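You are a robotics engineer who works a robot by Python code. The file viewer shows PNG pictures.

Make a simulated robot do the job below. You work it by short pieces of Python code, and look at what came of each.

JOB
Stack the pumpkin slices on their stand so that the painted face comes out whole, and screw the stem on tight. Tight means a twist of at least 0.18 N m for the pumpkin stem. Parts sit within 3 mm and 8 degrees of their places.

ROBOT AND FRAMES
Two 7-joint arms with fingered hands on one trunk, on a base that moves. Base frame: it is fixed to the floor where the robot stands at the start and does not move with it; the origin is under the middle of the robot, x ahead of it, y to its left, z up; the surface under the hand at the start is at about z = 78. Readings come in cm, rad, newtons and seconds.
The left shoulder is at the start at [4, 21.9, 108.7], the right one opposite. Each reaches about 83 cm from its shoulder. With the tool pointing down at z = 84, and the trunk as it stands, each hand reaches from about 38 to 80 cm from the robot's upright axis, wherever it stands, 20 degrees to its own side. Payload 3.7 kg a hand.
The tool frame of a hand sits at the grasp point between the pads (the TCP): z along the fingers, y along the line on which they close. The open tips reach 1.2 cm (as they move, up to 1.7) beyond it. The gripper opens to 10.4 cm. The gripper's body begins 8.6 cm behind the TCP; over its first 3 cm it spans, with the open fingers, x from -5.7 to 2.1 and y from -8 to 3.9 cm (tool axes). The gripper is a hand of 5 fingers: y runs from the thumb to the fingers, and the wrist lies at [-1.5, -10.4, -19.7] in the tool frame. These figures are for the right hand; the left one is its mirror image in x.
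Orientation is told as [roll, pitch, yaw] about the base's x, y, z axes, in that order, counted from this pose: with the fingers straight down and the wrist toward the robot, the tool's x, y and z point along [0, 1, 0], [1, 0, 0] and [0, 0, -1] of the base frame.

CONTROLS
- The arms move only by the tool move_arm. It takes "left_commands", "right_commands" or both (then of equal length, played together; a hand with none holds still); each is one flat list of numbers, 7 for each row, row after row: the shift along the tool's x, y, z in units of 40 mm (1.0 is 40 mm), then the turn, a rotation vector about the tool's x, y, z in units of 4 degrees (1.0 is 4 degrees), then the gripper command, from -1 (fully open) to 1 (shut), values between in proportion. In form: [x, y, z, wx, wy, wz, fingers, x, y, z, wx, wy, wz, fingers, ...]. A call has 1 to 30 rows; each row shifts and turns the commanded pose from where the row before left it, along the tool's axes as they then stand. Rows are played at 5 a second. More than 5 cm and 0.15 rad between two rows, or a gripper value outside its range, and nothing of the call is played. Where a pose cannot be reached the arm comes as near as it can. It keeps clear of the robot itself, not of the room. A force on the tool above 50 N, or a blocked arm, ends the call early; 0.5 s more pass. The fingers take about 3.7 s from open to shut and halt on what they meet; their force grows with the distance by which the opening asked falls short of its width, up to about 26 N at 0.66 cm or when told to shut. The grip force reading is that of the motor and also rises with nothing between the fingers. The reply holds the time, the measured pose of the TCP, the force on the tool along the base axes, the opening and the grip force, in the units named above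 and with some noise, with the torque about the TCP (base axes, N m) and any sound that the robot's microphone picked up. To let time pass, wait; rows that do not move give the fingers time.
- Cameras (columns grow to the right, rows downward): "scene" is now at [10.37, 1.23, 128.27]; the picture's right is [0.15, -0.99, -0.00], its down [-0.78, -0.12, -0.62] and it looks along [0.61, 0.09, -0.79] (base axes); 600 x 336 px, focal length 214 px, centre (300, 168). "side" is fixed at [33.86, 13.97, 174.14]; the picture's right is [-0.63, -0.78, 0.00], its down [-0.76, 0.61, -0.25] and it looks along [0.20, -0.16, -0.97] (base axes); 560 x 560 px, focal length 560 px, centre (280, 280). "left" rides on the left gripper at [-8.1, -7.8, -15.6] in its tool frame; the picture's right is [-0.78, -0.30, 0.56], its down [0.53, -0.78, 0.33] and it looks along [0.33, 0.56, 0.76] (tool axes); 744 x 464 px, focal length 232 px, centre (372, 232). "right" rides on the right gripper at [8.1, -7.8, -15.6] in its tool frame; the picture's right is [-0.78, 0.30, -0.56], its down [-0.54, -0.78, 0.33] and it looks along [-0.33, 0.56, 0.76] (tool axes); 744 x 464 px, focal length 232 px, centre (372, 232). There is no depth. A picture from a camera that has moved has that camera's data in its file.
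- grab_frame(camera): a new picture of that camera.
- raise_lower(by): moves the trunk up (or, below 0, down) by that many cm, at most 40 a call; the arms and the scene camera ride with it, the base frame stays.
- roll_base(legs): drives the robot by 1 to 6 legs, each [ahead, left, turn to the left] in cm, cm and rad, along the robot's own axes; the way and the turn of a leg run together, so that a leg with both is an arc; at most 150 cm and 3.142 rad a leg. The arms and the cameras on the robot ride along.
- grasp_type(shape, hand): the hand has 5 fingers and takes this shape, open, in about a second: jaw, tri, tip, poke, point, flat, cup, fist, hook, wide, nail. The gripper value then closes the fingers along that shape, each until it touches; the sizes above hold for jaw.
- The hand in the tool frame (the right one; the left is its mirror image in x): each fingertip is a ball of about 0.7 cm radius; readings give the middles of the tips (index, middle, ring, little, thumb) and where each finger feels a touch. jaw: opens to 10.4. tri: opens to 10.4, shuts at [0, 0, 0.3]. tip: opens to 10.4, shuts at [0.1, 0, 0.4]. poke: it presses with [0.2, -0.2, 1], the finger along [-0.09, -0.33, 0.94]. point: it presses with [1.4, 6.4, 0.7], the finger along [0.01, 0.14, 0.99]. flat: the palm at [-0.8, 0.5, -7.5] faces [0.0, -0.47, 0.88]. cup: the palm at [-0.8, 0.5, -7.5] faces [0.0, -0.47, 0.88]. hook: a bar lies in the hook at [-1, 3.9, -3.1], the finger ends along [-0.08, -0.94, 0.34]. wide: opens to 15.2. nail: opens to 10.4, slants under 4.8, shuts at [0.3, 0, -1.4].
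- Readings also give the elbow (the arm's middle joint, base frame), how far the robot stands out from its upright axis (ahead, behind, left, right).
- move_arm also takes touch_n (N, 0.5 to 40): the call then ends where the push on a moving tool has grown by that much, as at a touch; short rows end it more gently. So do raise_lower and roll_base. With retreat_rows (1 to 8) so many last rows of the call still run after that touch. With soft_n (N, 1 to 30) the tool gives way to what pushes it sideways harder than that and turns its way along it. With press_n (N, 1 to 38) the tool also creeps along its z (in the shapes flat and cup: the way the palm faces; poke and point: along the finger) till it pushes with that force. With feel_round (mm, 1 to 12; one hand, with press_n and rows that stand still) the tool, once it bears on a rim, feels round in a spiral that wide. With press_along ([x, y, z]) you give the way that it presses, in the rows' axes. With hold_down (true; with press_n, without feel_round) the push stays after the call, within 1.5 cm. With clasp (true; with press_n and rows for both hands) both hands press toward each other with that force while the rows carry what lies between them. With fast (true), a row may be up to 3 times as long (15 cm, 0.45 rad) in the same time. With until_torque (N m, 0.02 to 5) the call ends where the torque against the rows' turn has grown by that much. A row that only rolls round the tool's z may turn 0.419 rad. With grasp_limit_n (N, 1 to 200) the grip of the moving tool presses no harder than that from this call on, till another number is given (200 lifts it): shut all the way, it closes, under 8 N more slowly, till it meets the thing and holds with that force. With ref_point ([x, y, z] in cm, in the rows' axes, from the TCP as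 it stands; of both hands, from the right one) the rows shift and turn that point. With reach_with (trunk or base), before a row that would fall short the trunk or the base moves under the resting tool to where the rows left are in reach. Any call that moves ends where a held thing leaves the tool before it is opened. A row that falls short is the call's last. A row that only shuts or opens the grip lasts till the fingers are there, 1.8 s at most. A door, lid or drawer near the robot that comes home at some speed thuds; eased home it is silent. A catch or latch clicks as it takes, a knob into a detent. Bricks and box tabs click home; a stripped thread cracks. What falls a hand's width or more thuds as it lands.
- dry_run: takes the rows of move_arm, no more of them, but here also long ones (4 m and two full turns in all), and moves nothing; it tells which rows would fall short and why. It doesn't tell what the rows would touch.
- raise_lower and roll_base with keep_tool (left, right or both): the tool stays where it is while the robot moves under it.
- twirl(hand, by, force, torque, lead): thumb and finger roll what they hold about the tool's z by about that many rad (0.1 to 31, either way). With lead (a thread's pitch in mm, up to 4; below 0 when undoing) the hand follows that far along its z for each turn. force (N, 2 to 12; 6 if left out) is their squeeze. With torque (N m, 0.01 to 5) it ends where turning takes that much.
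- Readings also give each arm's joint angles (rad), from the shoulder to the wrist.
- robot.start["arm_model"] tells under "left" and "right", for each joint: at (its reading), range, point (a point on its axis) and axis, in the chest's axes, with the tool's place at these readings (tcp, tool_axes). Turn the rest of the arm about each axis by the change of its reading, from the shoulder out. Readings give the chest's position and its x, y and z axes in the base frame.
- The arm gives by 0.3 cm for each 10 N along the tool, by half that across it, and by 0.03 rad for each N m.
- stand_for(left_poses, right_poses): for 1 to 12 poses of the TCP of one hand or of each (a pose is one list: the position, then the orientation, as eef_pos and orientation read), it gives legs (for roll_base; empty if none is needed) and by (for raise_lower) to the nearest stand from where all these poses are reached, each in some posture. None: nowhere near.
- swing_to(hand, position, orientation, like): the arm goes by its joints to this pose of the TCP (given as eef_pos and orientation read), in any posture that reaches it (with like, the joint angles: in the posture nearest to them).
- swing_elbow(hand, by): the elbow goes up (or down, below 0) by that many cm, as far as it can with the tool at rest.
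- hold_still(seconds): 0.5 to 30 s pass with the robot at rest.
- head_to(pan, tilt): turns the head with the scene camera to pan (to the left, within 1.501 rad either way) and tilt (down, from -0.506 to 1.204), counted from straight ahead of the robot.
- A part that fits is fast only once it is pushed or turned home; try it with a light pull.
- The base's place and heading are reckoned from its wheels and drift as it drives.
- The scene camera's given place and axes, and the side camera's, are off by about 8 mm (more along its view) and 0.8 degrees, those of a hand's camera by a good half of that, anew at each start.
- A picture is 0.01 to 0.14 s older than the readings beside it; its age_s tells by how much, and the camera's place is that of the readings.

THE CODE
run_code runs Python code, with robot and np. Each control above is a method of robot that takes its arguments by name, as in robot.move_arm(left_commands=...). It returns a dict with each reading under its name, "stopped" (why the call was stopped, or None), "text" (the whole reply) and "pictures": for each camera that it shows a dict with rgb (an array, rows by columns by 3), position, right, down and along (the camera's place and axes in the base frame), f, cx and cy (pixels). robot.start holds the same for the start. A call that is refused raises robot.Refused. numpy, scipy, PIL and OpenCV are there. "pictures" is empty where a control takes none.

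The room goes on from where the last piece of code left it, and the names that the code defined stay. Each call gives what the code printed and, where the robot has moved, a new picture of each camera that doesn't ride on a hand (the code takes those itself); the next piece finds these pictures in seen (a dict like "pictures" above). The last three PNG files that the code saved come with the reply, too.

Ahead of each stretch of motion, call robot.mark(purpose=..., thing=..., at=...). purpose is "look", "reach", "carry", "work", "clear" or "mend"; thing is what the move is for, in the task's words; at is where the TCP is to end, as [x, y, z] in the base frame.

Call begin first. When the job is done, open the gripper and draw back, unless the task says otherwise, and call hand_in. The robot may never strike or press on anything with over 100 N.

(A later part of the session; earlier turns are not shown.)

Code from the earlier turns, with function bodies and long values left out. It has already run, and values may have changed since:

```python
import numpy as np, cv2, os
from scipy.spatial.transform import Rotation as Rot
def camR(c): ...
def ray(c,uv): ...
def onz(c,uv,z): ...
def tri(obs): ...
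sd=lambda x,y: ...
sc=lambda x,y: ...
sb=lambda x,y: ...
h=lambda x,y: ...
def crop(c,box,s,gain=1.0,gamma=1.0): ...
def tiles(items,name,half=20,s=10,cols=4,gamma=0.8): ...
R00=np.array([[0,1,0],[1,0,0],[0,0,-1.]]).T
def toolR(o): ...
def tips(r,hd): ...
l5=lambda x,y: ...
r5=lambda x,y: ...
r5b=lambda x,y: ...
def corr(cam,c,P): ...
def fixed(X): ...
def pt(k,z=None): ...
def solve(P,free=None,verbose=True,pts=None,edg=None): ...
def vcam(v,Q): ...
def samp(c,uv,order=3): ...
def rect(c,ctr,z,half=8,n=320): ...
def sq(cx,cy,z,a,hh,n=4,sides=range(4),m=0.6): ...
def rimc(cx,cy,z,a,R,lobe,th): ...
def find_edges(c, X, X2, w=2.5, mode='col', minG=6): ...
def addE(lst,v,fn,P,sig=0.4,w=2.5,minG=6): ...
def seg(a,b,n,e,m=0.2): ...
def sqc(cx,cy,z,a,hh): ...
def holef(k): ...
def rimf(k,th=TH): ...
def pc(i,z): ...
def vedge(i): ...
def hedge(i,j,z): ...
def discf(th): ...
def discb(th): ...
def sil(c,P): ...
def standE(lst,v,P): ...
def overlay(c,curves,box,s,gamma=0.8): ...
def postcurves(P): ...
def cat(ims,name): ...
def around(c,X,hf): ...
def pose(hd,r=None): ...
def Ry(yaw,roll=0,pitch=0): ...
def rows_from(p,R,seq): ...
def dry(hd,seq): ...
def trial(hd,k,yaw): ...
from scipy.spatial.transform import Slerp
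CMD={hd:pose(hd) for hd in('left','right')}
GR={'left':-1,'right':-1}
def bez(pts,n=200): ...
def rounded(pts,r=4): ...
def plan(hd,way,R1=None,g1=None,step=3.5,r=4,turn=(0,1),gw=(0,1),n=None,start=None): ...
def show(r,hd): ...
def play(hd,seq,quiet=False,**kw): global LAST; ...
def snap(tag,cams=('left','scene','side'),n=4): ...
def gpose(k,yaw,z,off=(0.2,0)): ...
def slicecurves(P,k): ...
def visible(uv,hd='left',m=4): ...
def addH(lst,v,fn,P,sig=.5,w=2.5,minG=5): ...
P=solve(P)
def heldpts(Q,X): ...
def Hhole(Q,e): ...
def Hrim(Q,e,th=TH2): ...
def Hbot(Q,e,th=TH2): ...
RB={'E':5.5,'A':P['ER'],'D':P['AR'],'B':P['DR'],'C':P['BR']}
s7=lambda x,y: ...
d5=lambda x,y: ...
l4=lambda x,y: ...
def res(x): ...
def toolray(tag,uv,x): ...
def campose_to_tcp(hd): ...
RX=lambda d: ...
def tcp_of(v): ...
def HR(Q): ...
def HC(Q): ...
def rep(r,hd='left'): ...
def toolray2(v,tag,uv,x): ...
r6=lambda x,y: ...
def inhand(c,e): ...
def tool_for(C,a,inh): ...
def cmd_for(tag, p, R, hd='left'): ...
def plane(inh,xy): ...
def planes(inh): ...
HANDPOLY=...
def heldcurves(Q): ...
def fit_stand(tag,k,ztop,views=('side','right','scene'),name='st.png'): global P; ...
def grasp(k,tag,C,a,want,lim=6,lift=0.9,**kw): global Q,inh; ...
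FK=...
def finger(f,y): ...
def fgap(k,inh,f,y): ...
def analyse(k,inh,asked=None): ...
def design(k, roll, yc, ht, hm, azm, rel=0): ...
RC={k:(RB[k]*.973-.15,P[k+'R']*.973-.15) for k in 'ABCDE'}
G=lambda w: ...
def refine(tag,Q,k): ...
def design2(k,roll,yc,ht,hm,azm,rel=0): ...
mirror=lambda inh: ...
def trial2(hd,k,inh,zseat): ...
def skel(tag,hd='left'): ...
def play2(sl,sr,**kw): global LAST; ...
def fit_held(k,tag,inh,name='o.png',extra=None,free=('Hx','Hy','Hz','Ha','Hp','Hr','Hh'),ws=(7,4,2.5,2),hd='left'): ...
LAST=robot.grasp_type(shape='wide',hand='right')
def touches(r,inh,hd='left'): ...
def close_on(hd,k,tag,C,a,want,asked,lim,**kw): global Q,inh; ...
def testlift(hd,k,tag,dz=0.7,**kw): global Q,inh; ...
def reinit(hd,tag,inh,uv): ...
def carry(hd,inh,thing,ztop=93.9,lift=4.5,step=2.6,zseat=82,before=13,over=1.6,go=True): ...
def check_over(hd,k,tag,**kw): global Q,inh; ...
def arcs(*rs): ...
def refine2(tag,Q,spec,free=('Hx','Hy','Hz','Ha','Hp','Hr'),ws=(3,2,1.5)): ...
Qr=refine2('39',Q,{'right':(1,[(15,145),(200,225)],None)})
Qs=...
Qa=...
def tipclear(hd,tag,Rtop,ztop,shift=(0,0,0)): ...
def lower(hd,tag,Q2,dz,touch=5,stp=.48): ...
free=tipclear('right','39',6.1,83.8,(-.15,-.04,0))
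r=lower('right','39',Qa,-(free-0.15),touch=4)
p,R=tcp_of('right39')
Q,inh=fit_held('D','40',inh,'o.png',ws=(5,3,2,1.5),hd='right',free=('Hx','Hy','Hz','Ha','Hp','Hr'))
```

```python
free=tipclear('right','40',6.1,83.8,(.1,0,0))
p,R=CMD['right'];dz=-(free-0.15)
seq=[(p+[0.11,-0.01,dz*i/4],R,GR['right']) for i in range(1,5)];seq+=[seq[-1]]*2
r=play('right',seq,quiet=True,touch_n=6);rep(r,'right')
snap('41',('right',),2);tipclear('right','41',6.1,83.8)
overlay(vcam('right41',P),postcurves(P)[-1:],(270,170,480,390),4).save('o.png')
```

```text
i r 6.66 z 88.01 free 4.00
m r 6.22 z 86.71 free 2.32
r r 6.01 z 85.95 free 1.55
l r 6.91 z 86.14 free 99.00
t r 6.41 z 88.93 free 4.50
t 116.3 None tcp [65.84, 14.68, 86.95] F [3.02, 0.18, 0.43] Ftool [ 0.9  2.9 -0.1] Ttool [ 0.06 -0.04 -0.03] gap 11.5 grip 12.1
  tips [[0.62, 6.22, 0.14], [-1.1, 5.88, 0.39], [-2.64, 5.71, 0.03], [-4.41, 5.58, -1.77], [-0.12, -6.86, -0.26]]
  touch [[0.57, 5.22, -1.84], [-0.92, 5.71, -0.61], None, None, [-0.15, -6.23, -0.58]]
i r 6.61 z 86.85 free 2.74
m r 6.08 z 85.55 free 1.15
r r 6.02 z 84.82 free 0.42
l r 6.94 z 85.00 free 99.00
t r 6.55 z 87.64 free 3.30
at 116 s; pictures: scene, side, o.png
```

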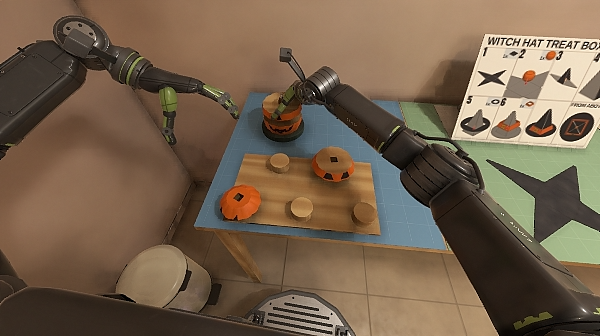

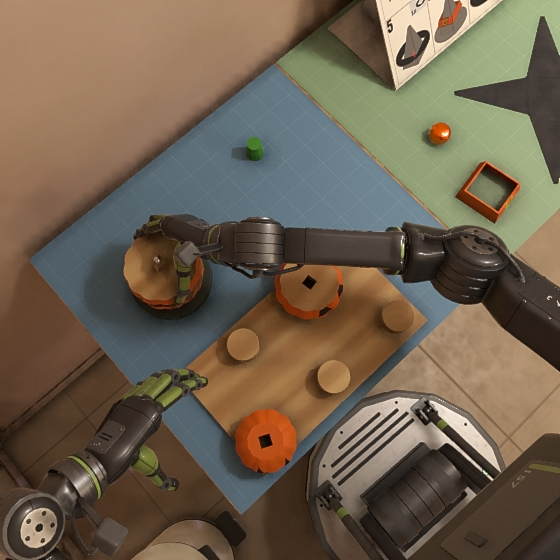

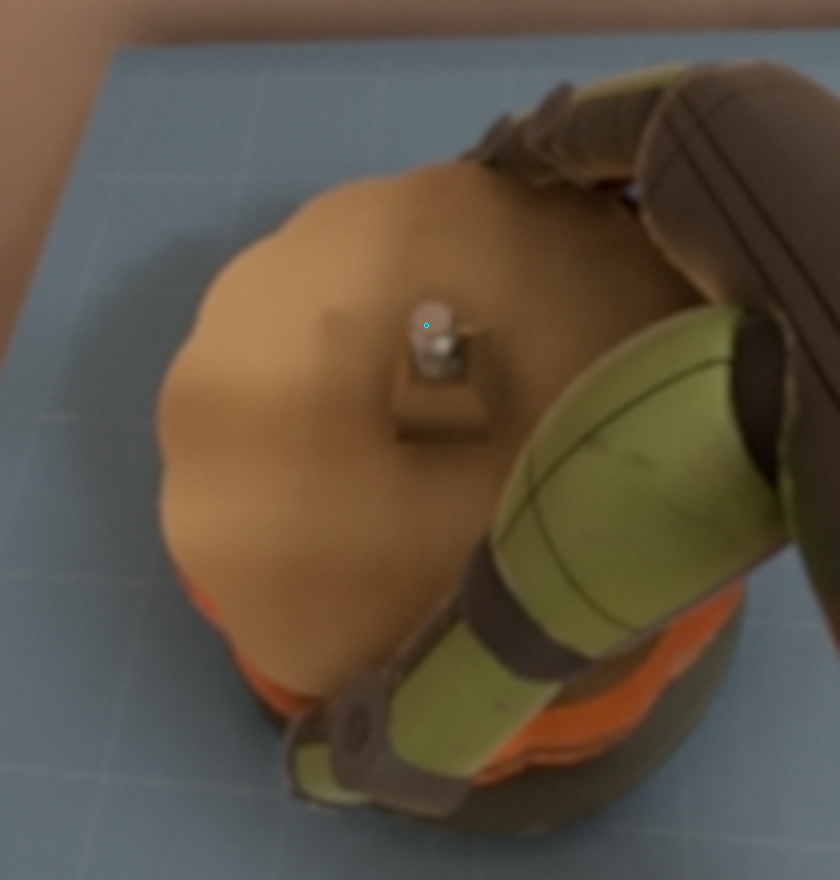

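```python
p,R=CMD['right']
robot.mark(purpose='clear',thing='third pumpkin slice',at=list(map(float,p+[0,0,6])))
r=play('right',[(p+[0,0,-0.25],R,G(14.4))],quiet=True);rep(r,'right')
snap('42',('right','side','scene'),3);tipclear('right','42',6.1,83.8)
overlay(vcam('right42',P),postcurves(P)[-2:],(270,170,480,390),4).save('o.png')
cat([overlay(vcam('side42',P),postcurves(P)[-2:],(100,205,230,335),5),overlay(vcam('scene42',P),postcurves(P)[-1:],(245,60,325,150),8)],'s.png')
```

```text
t 117.0 None tcp [65.63, 14.6, 86.76] F [-0.3, -0.3, 0.8] Ftool [ 0.3 -0.3 -0.8] Ttool [-0.07 -0.07 -0.04] gap 12.07 grip 0.1
  tips [[0.75, 6.57, -0.1], [-1.13, 6.27, 0.23], [-2.67, 5.95, -0.16], [-4.28, 5.61, -1.88], [-0.04, -7.26, -0.57]]
  touch [None, None, [-2.95, 5.84, 0.46], None, None]
i r 6.99 z 86.66 free 99.00
m r 6.49 z 85.19 free 0.94
r r 6.30 z 84.49 free 0.12
l r 6.95 z 84.73 free 99.00
t r 6.91 z 87.50 free 99.00
at 117 s; pictures: scene, side, o.png, s.png
```

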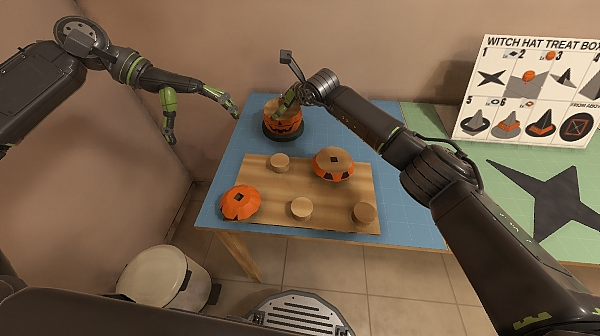

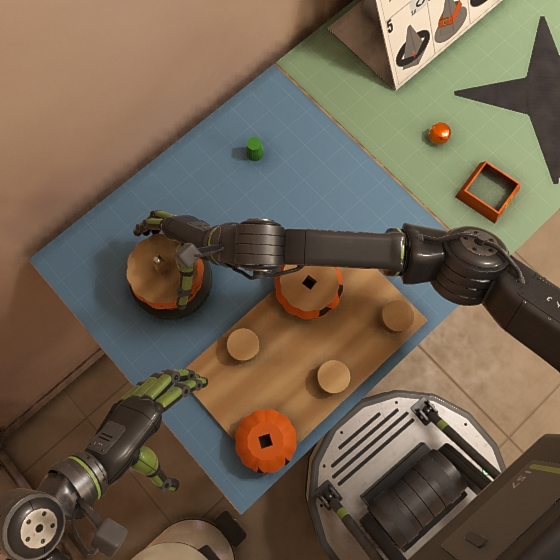

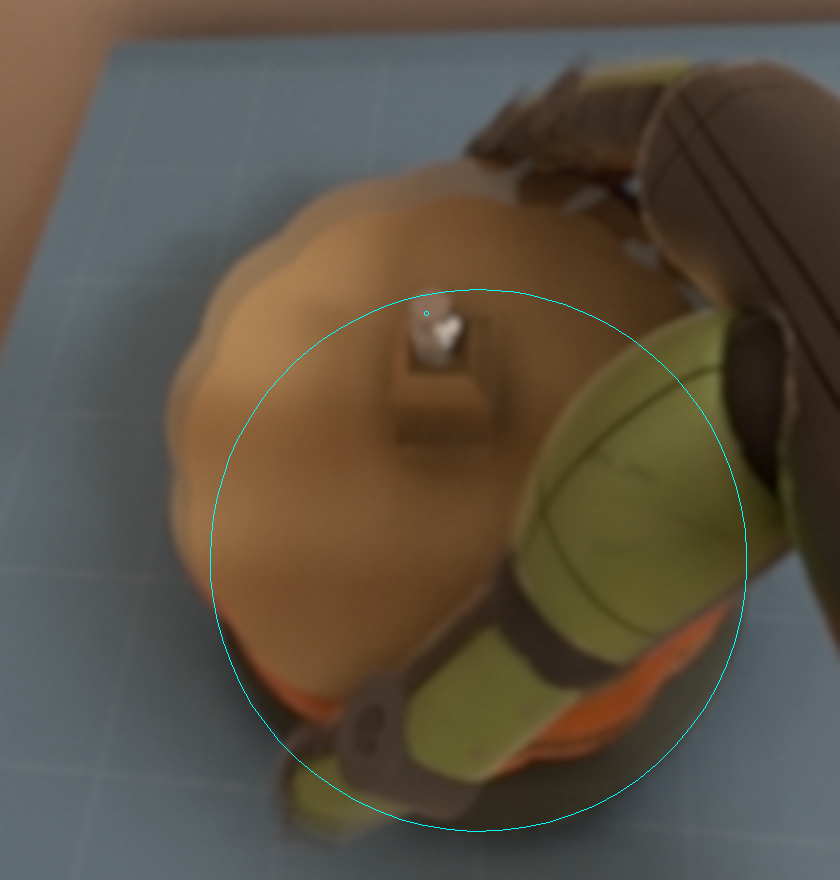

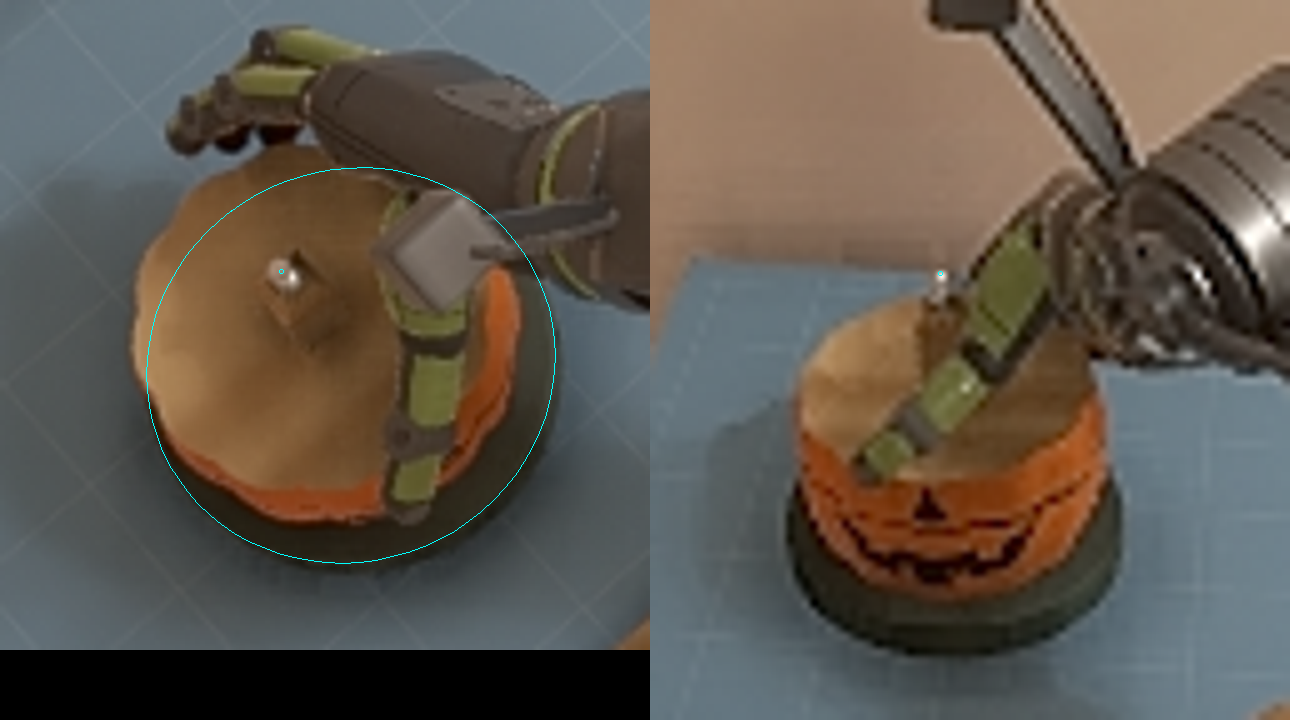

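```python
import time;time.sleep(1.0)
r=robot.grab_frame(camera='scene');print(r['text'][:200] if 'right_fingertips' not in r else (r['t'],r['right_fingertips'],r['right_finger_gap']))
if 'right_fingertips' in r: LAST=r
snap('43',('right','side','scene','left'),4)
Q=dict(P);Q.update(Hx=P['Sx'],Hy=P['Sy'],Hz=85.8,Ha=P['Sa'],Hp=0,Hr=0,HR=P['DR'],Hh=.9,HRb=RB['D'])
Q=refine2('43',Q,{'right':(0,[(-20,145),(200,225)],None),'side':(0,[(0,165),(205,245)],None),'scene':(0,[(15,135),(180,245)],None)},ws=(4,3,2))
overlay(vcam('right43',P),postcurves(P)[-2:]+heldcurves(Q)[:1],(270,170,480,390),4).save('o.png')
cat([overlay(vcam('side43',P),postcurves(P)[-2:]+heldcurves(Q)[:1],(100,205,230,335),5),overlay(vcam('scene43',P),postcurves(P)[-1:],(245,60,325,150),8)],'s.png')
```

```text
taken
rms 0.9274151766428649 192
Hx=65.418±0.015, Hy=14.207±0.012, Hz=86.153±0.031, Ha=0.073±0.006, Hp=-0.022±0.005, Hr=-0.051±0.006
angles [ 4.2 -1.3 -2.9] at -1.5 [65.45 14.13 84.66]
at 117 s; pictures: o.png, s.png
```

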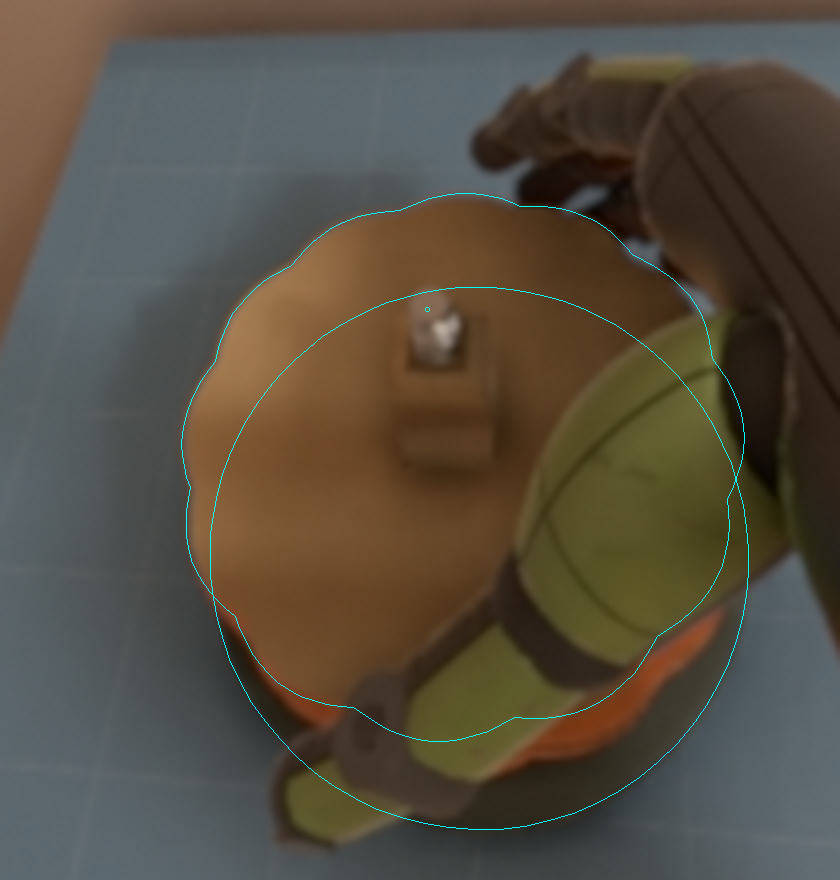

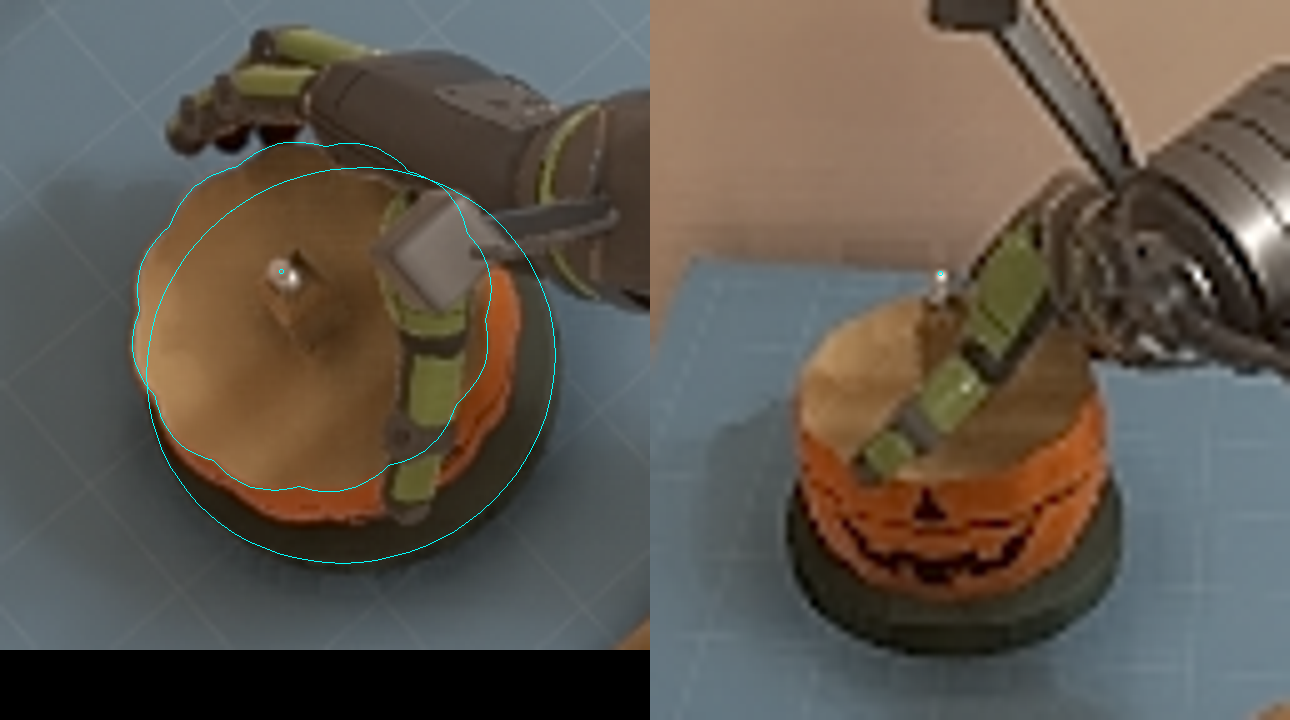

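```python
r=robot.hold_still(seconds=0.5);LAST=r;rep(r,'right')
snap('44',('right','side','scene','left'),4);tipclear('right','44',6.1,83.8)
Q=refine2('44',Q,{'right':(0,[(-20,145),(200,225)],None),'side':(0,[(0,165),(205,245)],None),'scene':(0,[(15,135),(180,245)],None)},ws=(4,3,2))
cat([overlay(vcam('side44',P),postcurves(P)[-2:]+heldcurves(Q)[:1],(100,205,230,335),5),overlay(vcam('scene44',P),postcurves(P)[-1:],(245,60,325,150),8)],'s.png')
```

```text
t 117.7 None tcp [65.75, 14.65, 86.55] F [-0.3, 0.19, 0.31] Ftool [ 0.3 -0.3 -0.1] Ttool [ 0.01 -0.    0.02] gap 14.51 grip 0.0
  tips [[0.61, 7.92, -1.07], [-1.12, 7.88, -1.0], [-2.75, 8.03, -1.38], [-4.49, 7.43, -3.24], [-0.02, -8.03, -1.17]]
  touch None
i r 8.27 z 87.12 free 99.00
m r 8.18 z 85.93 free 99.00
r r 8.55 z 85.12 free 99.00
l r 9.07 z 85.40 free 99.00
t r 7.67 z 87.97 free 99.00
rms 0.8245462542769608 188
Hx=65.463±0.014, Hy=14.107±0.012, Hz=85.851±0.030, Ha=0.079±0.006, Hp=0.017±0.004, Hr=-0.010±0.006
angles [ 4.5  0.9 -0.6] at -1.5 [65.44 14.09 84.35]
at 118 s; pictures: scene, side, s.png
```

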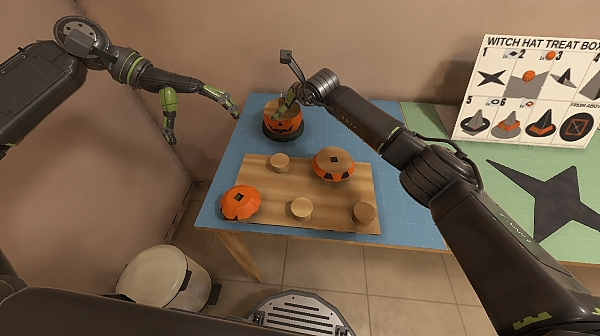

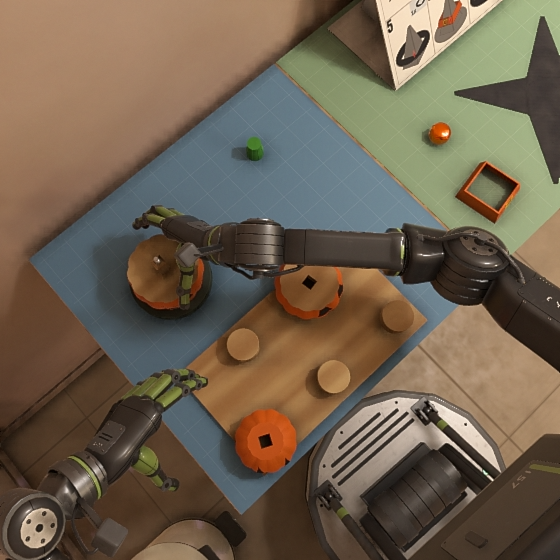

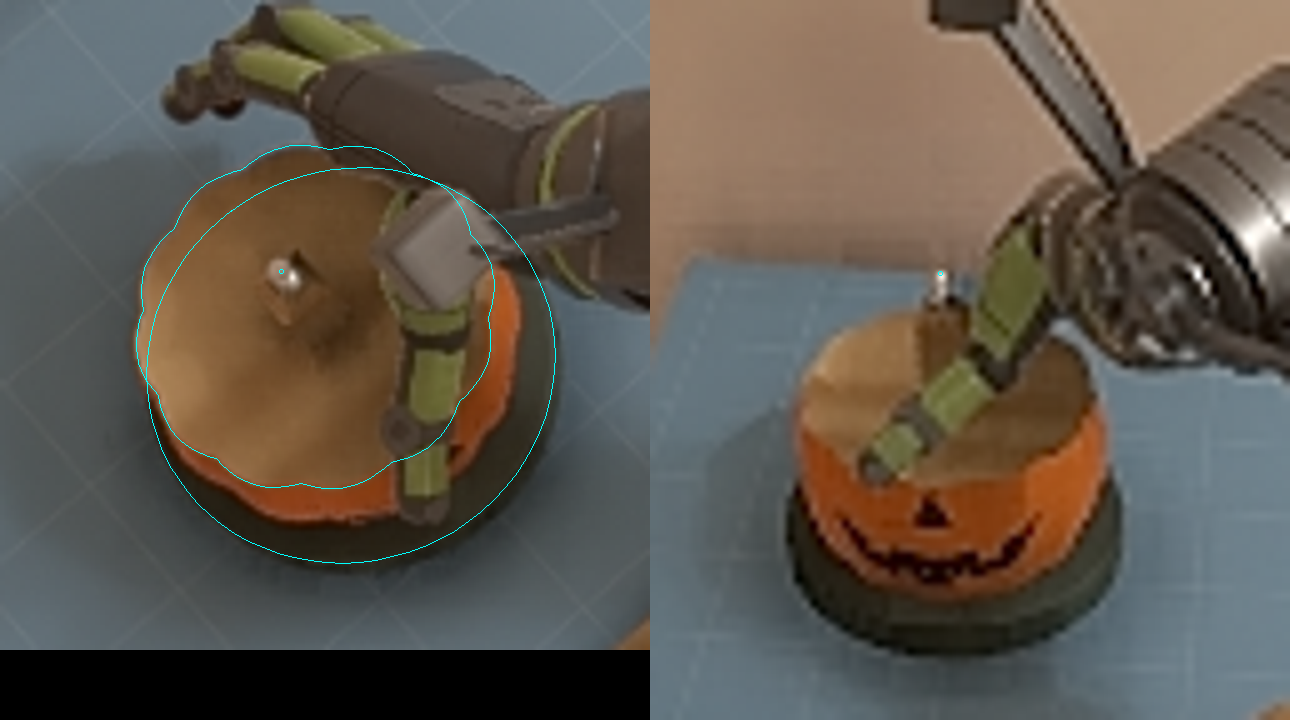

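```python
def sdf(k,D):
    Rb,Rt=RC[k];r=np.hypot(D[...,0],D[...,1]);h=D[...,2]
    ex,ez=Rb-Rt,-2.;t=np.clip(((r-Rt)*ex+h*ez)/(ex*ex+4),0,1);cr=Rt+t*ex;ch=t*ez
    top=(h>0)&(r<Rt);bot=(h<-2)&(r<Rb);cr=np.where(top|bot,r,cr);ch=np.where(top,0,np.where(bot,-2,ch))
    dr=r-cr;dh=h-ch;d=np.hypot(dr,dh)+1e-9
    return d,np.stack([D[...,0]/r*dr/d,D[...,1]/r*dr/d,dh/d],-1)
FN='imrlt'
def links(y,ds,dz):
    A=[];Ld=[];Ln=[];Rr=[]
    for j,f in enumerate(FN):
        x,ys,zs=FK[f];yy=y[:,j];z=np.interp(yy,ys,zs)+dz[:,j]
        s1={'i':np.interp(yy,[4.5,6.3,7.9],[5,13,20]),'m':np.interp(yy,[4.5,6,7.9],[-30,-24,-20]),'r':np.interp(yy,[4.5,6,7.9],[-15,-8,-5]),'l':15+0*yy,'t':np.interp(yy,[4,5.6,6.3,6.7,6.9,7.35,7.9],[-12,0,5,5,9,20,33])}[f]+ds[:,j]
        s2={'i':np.interp(yy,[5.5,7.9],[15,30]),'m':np.interp(yy,[5.8,7.9],[4,17]),'r':np.interp(yy,[5.8,7.9],[12,25]),'l':28+0*yy,'t':np.interp(yy,[5.6,6.7],[22,32])}[f]
        l1,l2,r0,r1={'i':(1.5,2.5,.58,.62),'m':(1.65,2.9,.58,.64),'r':(1.6,2.7,.58,.62),'l':(1.4,2,.55,.6),'t':(2.2,3,.66,.8)}[f];sg=-1 if f=='t' else 1
        a=np.stack([x+0*yy,sg*yy,z],-1);d1=-np.stack([0*yy,sg*np.sin(np.radians(s1)),np.cos(np.radians(s1))],-1);d2=-np.stack([0*yy,sg*np.sin(np.radians(s2)),np.cos(np.radians(s2))],-1)
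        A+=[a,a+l1*d1];Ld+=[d1,d2];Ln+=[l1,l2];Rr+=[r0,r1]
    return np.stack(A,1),np.stack(Ld,1),np.array(Ln),np.array(Rr)
def simulate(k,inhs,lim,mu,W,rng=None,noise=1.,steps=2200):
    N=len(inhs);rng=rng or np.random.default_rng(0);nz=lambda *s:rng.normal(size=s)*noise
    X=np.array([i[0] for i in inhs])+nz(N,3)*.1;Rm=np.array([i[1] for i in inhs]);Rm=Rot.from_rotvec(nz(N,3)*.012).as_matrix()@Rm
    X0=X.copy();R0=Rm.copy();up=R0[:,:,2];ds=nz(N,5)*3;dz=nz(N,5)*.06;off=np.array([0,0,.05,-.3,.05])+nz(N,5)*.08
    com=np.array([0,0,{'D':-1.02,'B':-1.06,'C':-1.2,'A':-1,'E':-.96}[k]]);Cm=X+Rm@com
    u=np.full(N,RC[k][0]+1.6);y=u[:,None]+off;s=np.zeros((N,10));br=np.zeros((N,10,3));kc=100.;kf=12.;mob=1/420.;mr=mob/28;mf=1/330.
    th=np.arange(6)*np.pi/3;ped=X0[:,None]+np.einsum('nij,kj->nki',R0,np.c_[2.5*np.cos(th),2.5*np.sin(th),np.full(6,-2.)]);bp=np.zeros((N,3))
    A0=links(y,ds,dz)[0];v=np.zeros((N,3));w=np.zeros((N,3));mu=np.broadcast_to(mu,N);lim=np.broadcast_to(lim,N)
    for it in range(steps):
        A,Ld,Ln,Rr=links(y,ds,dz);vA=A-A0;A0=A;X=Cm-Rm@com
        Pt=A+s[...,None]*Ld;d,n=sdf(k,(Pt-X[:,None])@Rm);n=n@Rm.transpose(0,2,1)
        s=np.clip(s-.5*(n*Ld).sum(-1),0,Ln)
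        fn=kc*np.maximum(0,Rr-d);arm=Pt-n*d[...,None]-Cm[:,None]
        rel=v[:,None]+np.cross(w[:,None],arm)-vA;br=br-kc*.6*rel;br-=n*(br*n).sum(-1,keepdims=True)
        br*=np.minimum(1,mu[:,None]*fn/(np.linalg.norm(br,axis=-1)+1e-9))[...,None]
        Fc=-n*fn[...,None]+br;g=W*(1.3 if it>steps*.8 else 1)
        F=Fc.sum(1)-up*g;T=np.cross(arm,Fc).sum(1)
        pp=ped-up[:,None]*max(0,it-steps*.45)*.004;hh=((pp-X[:,None])*Rm[:,None,:,2]).sum(-1)+2;fp=30*np.maximum(0,hh)
        Fp=fp[...,None]*Rm[:,None,:,2];bp=bp-30*(v-up*(v*up).sum(-1,keepdims=True));bp*=np.minimum(1,.4*fp.sum(1)/(np.linalg.norm(bp,axis=-1)+1e-9))[:,None]
        F+=Fp.sum(1)+bp;T+=np.cross(pp-Cm[:,None],Fp).sum(1)
        T=T*np.array([1,6,1]);v=.8*v+mob*F*.8;w=.8*w+mr*T*.8;Cm=Cm+v;Rm=Rot.from_rotvec(w).as_matrix()@Rm
        Fy=-(Fc[:,0::2,1]+Fc[:,1::2,1])*np.array([1,1,1,1,-1]);sp=kf*(y-u[:,None]-off);y=y+mf*(Fy-sp)
        u=np.maximum(RC[k][0]-1.2,u-np.clip((lim-sp[:,4])*.002,-.004,.004))
    X=Cm-Rm@com;e=np.degrees(Rot.from_matrix(R00@Rm).as_euler('zyx'));e0=np.degrees(Rot.from_matrix(R00@R0).as_euler('zyx'))
    tp=(A[:,0::2]-X[:,None])@Rm
    return dict(dz=((X-X0)*up).sum(1),de=e-e0,e=e,X=X,fn=fn,y=y,ok=(fn[:,8:].sum(1)>.4*lim)&(np.linalg.norm(v,axis=1)<3e-4)&(np.linalg.norm(w,axis=1)<2e-4),th=tp[...,2],tr=np.hypot(tp[...,0],tp[...,1]))
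import io,contextlib
def dsg(*a,**k):
    with contextlib.redirect_stdout(io.StringIO()): return design2(*a,**k)
t0=time.time()
o=simulate('D',[inhand([-.29,.4,-1.62],[-9.5,-5.4,38.1])]*6,12,np.array([.15,.2,.25,.3,.4,.6]),1.35,noise=0)
np.set_printoptions(suppress=True,linewidth=170,precision=2)
for kk in o: print(kk,o[kk])
print(time.time()-t0)
```

```text
dz [-4.92 -4.92 -0.04 -0.04  0.    0.02]
de [[ -1.29 -16.11   5.65]
 [ -1.8  -16.6    5.87]
 [ -2.13   0.92   0.51]
 [ -2.23   1.06   0.49]
 [ -2.52   2.61   0.2 ]
 [ -2.67   3.74   0.12]]
e [[-10.79 -21.51  43.75]
 [-11.3  -22.    43.97]
 [-11.63  -4.48  38.61]
 [-11.73  -4.34  38.59]
 [-12.02  -2.79  38.3 ]
 [-12.17  -1.66  38.22]]
X [[ 2.72 -1.83  2.56]
 [ 2.71 -1.83  2.57]
 [-0.3  -0.4  -1.46]
 [-0.3  -0.4  -1.46]
 [-0.32 -0.38 -1.51]
 [-0.33 -0.36 -1.53]]
fn [[ 0.    0.    0.    0.    0.    0.    0.    0.    0.    0.  ]
 [ 0.    0.    0.    0.    0.    0.    0.    0.    0.    0.  ]
 [ 0.    8.85  5.08  0.    0.    0.    0.    0.   11.8   0.  ]
 [ 0.    8.74  5.1   0.    0.    0.    0.    0.   11.81  0.  ]
 [ 0.    8.36  5.42  0.    0.    0.    0.    0.   11.75  0.  ]
 [ 0.    7.82  5.52  0.    0.    0.    0.    0.   11.68  0.  ]]
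y [[4.8  4.8  4.85 4.5  4.85]
 [4.8  4.8  4.85 4.5  4.85]
 [6.29 5.92 5.65 5.3  6.65]
 [6.29 5.92 5.65 5.3  6.65]
 [6.27 5.98 5.67 5.32 6.67]
 [6.26 6.03 5.69 5.34 6.69]]
ok [False False  True  True  True  True]
th [[ 1.06  0.08 -0.77 -0.57  4.38]
 [ 1.    0.01 -0.84 -0.65  4.39]
 [-1.51 -2.75 -3.52 -3.12 -0.63]
 [-1.5  -2.74 -3.51 -3.1  -0.64]
 [-1.38 -2.6  -3.39 -2.98 -0.85]
 [-1.28 -2.48 -3.29 -2.88 -0.99]]
tr [[7.61 7.16 7.1  7.7  1.57]
 [7.61 7.16 7.1  7.7  1.53]
 [6.7  6.12 5.97 6.64 6.34]
 [6.7  6.13 5.98 6.65 6.34]
 [6.7  6.24 6.07 6.72 6.36]
 [6.7  6.32 6.14 6.77 6.38]]
0.9439873695373535
at 118 s; pictures: none, as the robot has not moved
```

```python
import itertools,warnings;warnings.filterwarnings('ignore')
def search(k,W,grid,lim=10,rep_=6,seed=0):
    Ds=list(itertools.product(*grid));ih=[dsg(k,d[0],-0.05,d[1],d[2],d[3]) for d in Ds]
    mu=np.tile(np.linspace(.22,.32,rep_),len(Ds));o=simulate(k,[i for i in ih for _ in range(rep_)],lim,mu,W,np.random.default_rng(seed),steps=1800)
    o={kk:v.reshape(len(Ds),rep_,*v.shape[1:]) for kk,v in o.items()};return Ds,ih,o
def table(Ds,ih,o,top=25):
    held=(o['fn'][...,8:].sum(-1)>3);good=held&o['ok']&(np.abs(o['de'][...,1:]).max(-1)<12)
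    sc=good.mean(1)+.3*held.mean(1)-np.abs(o['de'][...,1:]).max(-1).mean(1)/100
    for j in np.argsort(-sc)[:top]:
        m=held[j] if held[j].any() else ~held[j]
        print(Ds[j],'good %.2f held %.2f'%(good[j].mean(),held[j].mean()),'de',o['de'][j][m].mean(0)[1:].round(1),'sd',o['de'][j][m].std(0)[1:].round(1),'dz %.2f'%o['dz'][j][m].mean(),'tiph',o['th'][j][m].mean(0).round(1),'fn',o['fn'][j][m].mean(0).round(0).astype(int))
t0=time.time()
SB=search('B',1.0,[(0,10,20,30,40,50,60),(-2.4,-2.9,-3.4),(-2.2,-2.6,-3.0),(-8,-3,2)]);table(*SB,top=40);print(time.time()-t0)
```

```text
(60, -2.4, -2.2, -3) good 1.00 held 1.00 de [-0.1 -0.4] sd [0.3 0.4] dz -0.03 tiph [-0.8 -2.2 -3.6 -4.  -2.4] fn [ 1  4  6  0  0  0  0  0 10  0]
(60, -2.4, -2.2, 2) good 1.00 held 1.00 de [-0.1 -0.1] sd [0.4 0.5] dz -0.04 tiph [-0.7 -2.1 -3.5 -4.  -2.3] fn [ 1  3  6  0  0  0  0  0 10  0]
(60, -2.9, -2.6, 2) good 1.00 held 1.00 de [-0.4  0. ] sd [0.4 0.8] dz -0.04 tiph [-1.1 -2.6 -3.9 -4.5 -2.9] fn [1 6 4 0 0 0 0 0 6 4]
(30, -2.9, -2.2, 2) good 1.00 held 1.00 de [0.5 0.8] sd [0.2 0.2] dz -0.07 tiph [-1.3 -2.2 -2.8 -2.2 -3. ] fn [ 0  5  5  0  0  0  0  0 10  0]
(40, -2.9, -2.6, -3) good 1.00 held 1.00 de [0.1 1. ] sd [0.1 0.5] dz -0.06 tiph [-1.4 -2.6 -3.5 -3.3 -3.1] fn [0 6 5 0 0 0 0 0 9 1]
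(40, -2.9, -3.0, -3) good 1.00 held 1.00 de [-0.1  1.1] sd [0.2 0.3] dz -0.06 tiph [-1.6 -2.9 -3.8 -3.5 -2.9] fn [ 0  8  3  0  0  0  0  0 10  0]
(20, -2.9, -2.6, -8) good 1.00 held 1.00 de [0.  1.2] sd [0.7 0.3] dz -0.07 tiph [-1.8 -2.5 -2.8 -1.8 -3. ] fn [ 0  4  5  0  2  0  0  0 10  0]
(30, -2.9, -2.6, -3) good 1.00 held 1.00 de [0.2 1.2] sd [0.2 0.7] dz -0.06 tiph [-1.5 -2.5 -3.1 -2.5 -3.1] fn [ 0  6  5  0  0  0  0  0 10  0]
(20, -2.4, -2.2, -8) good 1.00 held 1.00 de [0.3 1.2] sd [0.3 0.8] dz -0.04 tiph [-1.6 -2.2 -2.5 -1.5 -2.5] fn [ 1  2  6  0  2  0  0  0 10  0]
(10, -3.4, -3.0, -3) good 1.00 held 1.00 de [-0.3  1.3] sd [0.5 0.4] dz -0.07 tiph [-2.4 -3.  -3.  -1.7 -3.4] fn [4 4 3 0 0 0 0 0 9 1]
(10, -3.4, -2.6, -3) good 1.00 held 1.00 de [0.3 1.4] sd [0.3 0.5] dz -0.07 tiph [-2.  -2.5 -2.5 -1.1 -3.6] fn [1 4 4 0 1 0 0 0 8 2]
(30, -2.9, -2.6, -8) good 1.00 held 1.00 de [0.2 1.4] sd [0.3 0.4] dz -0.04 tiph [-1.7 -2.6 -3.2 -2.6 -3.1] fn [ 0  6  5  0  0  0  0  0 10  0]
(0, -3.4, -2.6, -8) good 1.00 held 1.00 de [0.8 1.6] sd [0.1 0.5] dz -0.04 tiph [-2.3 -2.5 -2.2 -0.6 -3.6] fn [4 0 4 0 2 0 0 0 9 1]
(20, -3.4, -3.0, 2) good 1.00 held 1.00 de [-0.4  1.8] sd [0.6 0.8] dz -0.13 tiph [-2.1 -3.  -3.3 -2.4 -3.4] fn [2 5 2 0 0 0 0 0 8 2]
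(60, -2.4, -2.6, 2) good 1.00 held 1.00 de [-0.1  1.9] sd [0.1 2.7] dz -0.05 tiph [-1.  -2.6 -3.9 -4.5 -2.4] fn [ 3  4  5  0  0  0  0  0 10  0]
(20, -2.9, -2.6, -3) good 1.00 held 1.00 de [0.3 1.9] sd [0.1 1.7] dz -0.06 tiph [-1.8 -2.6 -2.9 -1.9 -3.1] fn [ 1  5  5  0  0  0  0  0 10  0]
(20, -3.4, -3.0, -3) good 1.00 held 1.00 de [-0.2  1.9] sd [0.3 1.3] dz -0.07 tiph [-2.1 -2.9 -3.3 -2.3 -3.4] fn [3 5 3 0 0 0 0 0 9 1]
(0, -2.9, -2.6, -8) good 1.00 held 1.00 de [0.6 2.4] sd [0.1 1.1] dz -0.01 tiph [-2.5 -2.7 -2.4 -0.9 -3. ] fn [ 4  1  3  0  2  0  0  0 10  0]
(50, -2.9, -2.6, 2) good 1.00 held 1.00 de [-0.2  2.4] sd [0.4 2.7] dz -0.06 tiph [-1.1 -2.6 -3.7 -4.  -3. ] fn [1 5 5 0 0 0 0 0 8 2]
(0, -3.4, -2.6, -3) good 1.00 held 1.00 de [0.5 2.5] sd [0.7 1.6] dz -0.03 tiph [-2.3 -2.5 -2.3 -0.8 -3.5] fn [3 2 4 0 1 0 0 0 9 1]
(30, -3.4, -2.6, -3) good 1.00 held 1.00 de [-2.1  1.6] sd [1.4 1.9] dz -0.10 tiph [-1.6 -2.7 -3.3 -2.7 -3.4] fn [1 6 3 0 0 0 0 0 7 3]
(50, -3.4, -2.2, -3) good 1.00 held 1.00 de [-2.6  0.1] sd [0.7 0.4] dz -0.17 tiph [-0.9 -2.3 -3.4 -3.6 -3.1] fn [0 4 6 0 0 0 0 0 6 4]
(60, -3.4, -2.6, -3) good 1.00 held 1.00 de [-2.7 -0.7] sd [0.8 1.5] dz -0.21 tiph [-1.1 -2.7 -3.9 -4.4 -3. ] fn [1 6 4 0 0 0 0 0 5 5]
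(50, -2.4, -2.6, 2) good 1.00 held 1.00 de [-0.1  3.2] sd [0.3 2.1] dz -0.04 tiph [-1.3 -2.7 -3.9 -4.1 -2.4] fn [ 2  4  4  0  0  0  0  0 10  0]
(60, -3.4, -2.6, -8) good 1.00 held 1.00 de [-3.5 -0.9] sd [0.4 1.2] dz -0.33 tiph [-1.1 -2.6 -3.9 -4.4 -2.8] fn [1 6 5 0 0 0 0 0 6 4]
(60, -3.4, -3.0, -3) good 1.00 held 1.00 de [-2.6  1.6] sd [1.1 3.2] dz -0.39 tiph [-1.2 -2.8 -4.1 -4.8 -2.8] fn [2 6 3 0 0 0 0 0 6 4]
(40, -3.4, -2.6, 2) good 1.00 held 1.00 de [-2.7  2.6] sd [1.1 3. ] dz -0.16 tiph [-1.5 -2.8 -3.6 -3.5 -3.2] fn [1 6 4 0 0 0 0 0 7 3]
(0, -3.4, -2.6, 2) good 1.00 held 1.00 de [0.7 4.2] sd [0.4 3.1] dz -0.06 tiph [-2.2 -2.4 -2.2 -0.6 -3.6] fn [4 2 4 0 0 0 0 0 9 1]
(60, -3.4, -3.0, -8) good 1.00 held 1.00 de [-3.7  2.8] sd [0.4 3.4] dz -0.52 tiph [-1.3 -2.9 -4.2 -4.9 -2.7] fn [2 6 3 0 0 0 0 0 7 3]
(60, -2.9, -3.0, 2) good 1.00 held 1.00 de [0.  5.2] sd [0.6 2.4] dz -0.22 tiph [-1.2 -2.9 -4.2 -5.  -2.7] fn [4 5 3 0 0 0 0 0 7 4]
(10, -2.9, -2.6, -3) good 1.00 held 1.00 de [0.7 5.7] sd [0.3 3.9] dz -0.06 tiph [-2.  -2.6 -2.7 -1.6 -3. ] fn [ 4  1  4  0  1  0  0  0 10  0]
(30, -2.4, -2.2, -3) good 0.83 held 1.00 de [-0.2  3.3] sd [0.6 6. ] dz -0.01 tiph [-1.4 -2.3 -2.9 -2.4 -2.4] fn [ 2  3  6  0  0  0  0  0 10  0]
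(0, -3.4, -3.0, -8) good 0.83 held 1.00 de [0.6 3.6] sd [0.2 4.5] dz -0.05 tiph [-2.7 -2.9 -2.7 -1.1 -3.4] fn [4 1 2 0 3 0 0 0 9 1]
(20, -2.9, -3.0, 2) good 0.83 held 1.00 de [0.3 3.7] sd [0.4 3.1] dz -0.10 tiph [-2.1 -3.  -3.4 -2.4 -2.9] fn [ 4  4  2  0  0  0  0  0 10  0]
(30, -3.4, -3.0, 2) good 0.83 held 1.00 de [-0.7  3.4] sd [1.1 4.7] dz -0.13 tiph [-1.8 -3.  -3.6 -3.1 -3.3] fn [1 7 3 0 0 0 0 0 8 2]
(0, -3.4, -3.0, -3) good 0.83 held 1.00 de [0.2 4. ] sd [0.3 4.2] dz -0.03 tiph [-2.7 -3.  -2.8 -1.2 -3.5] fn [6 0 3 0 1 0 0 0 8 2]
(60, -2.9, -2.2, -3) good 0.83 held 1.00 de [-0.7  1.4] sd [2.2 6.5] dz -0.16 tiph [-0.7 -2.1 -3.5 -4.1 -2.8] fn [1 4 6 0 1 0 0 0 7 3]
(30, -2.9, -2.6, 2) good 0.83 held 1.00 de [0.3 4.4] sd [0.2 7.1] dz -0.10 tiph [-1.5 -2.5 -3.1 -2.7 -3. ] fn [ 2  4  5  0  0  0  0  0 10  0]
(30, -3.4, -2.6, 2) good 0.83 held 1.00 de [-1.3  5. ] sd [1.2 7.3] dz -0.17 tiph [-1.6 -2.7 -3.4 -2.9 -3.4] fn [1 6 4 0 0 0 0 0 7 3]
(0, -2.4, -2.6, -8) good 0.83 held 1.00 de [0.8 5.8] sd [0.8 6.5] dz -0.01 tiph [-2.5 -2.7 -2.5 -1.  -2.3] fn [ 5  1  3  0  2  0  0  0 10  0]
7.12214994430542
at 118 s; pictures: none, as the robot has not moved
```

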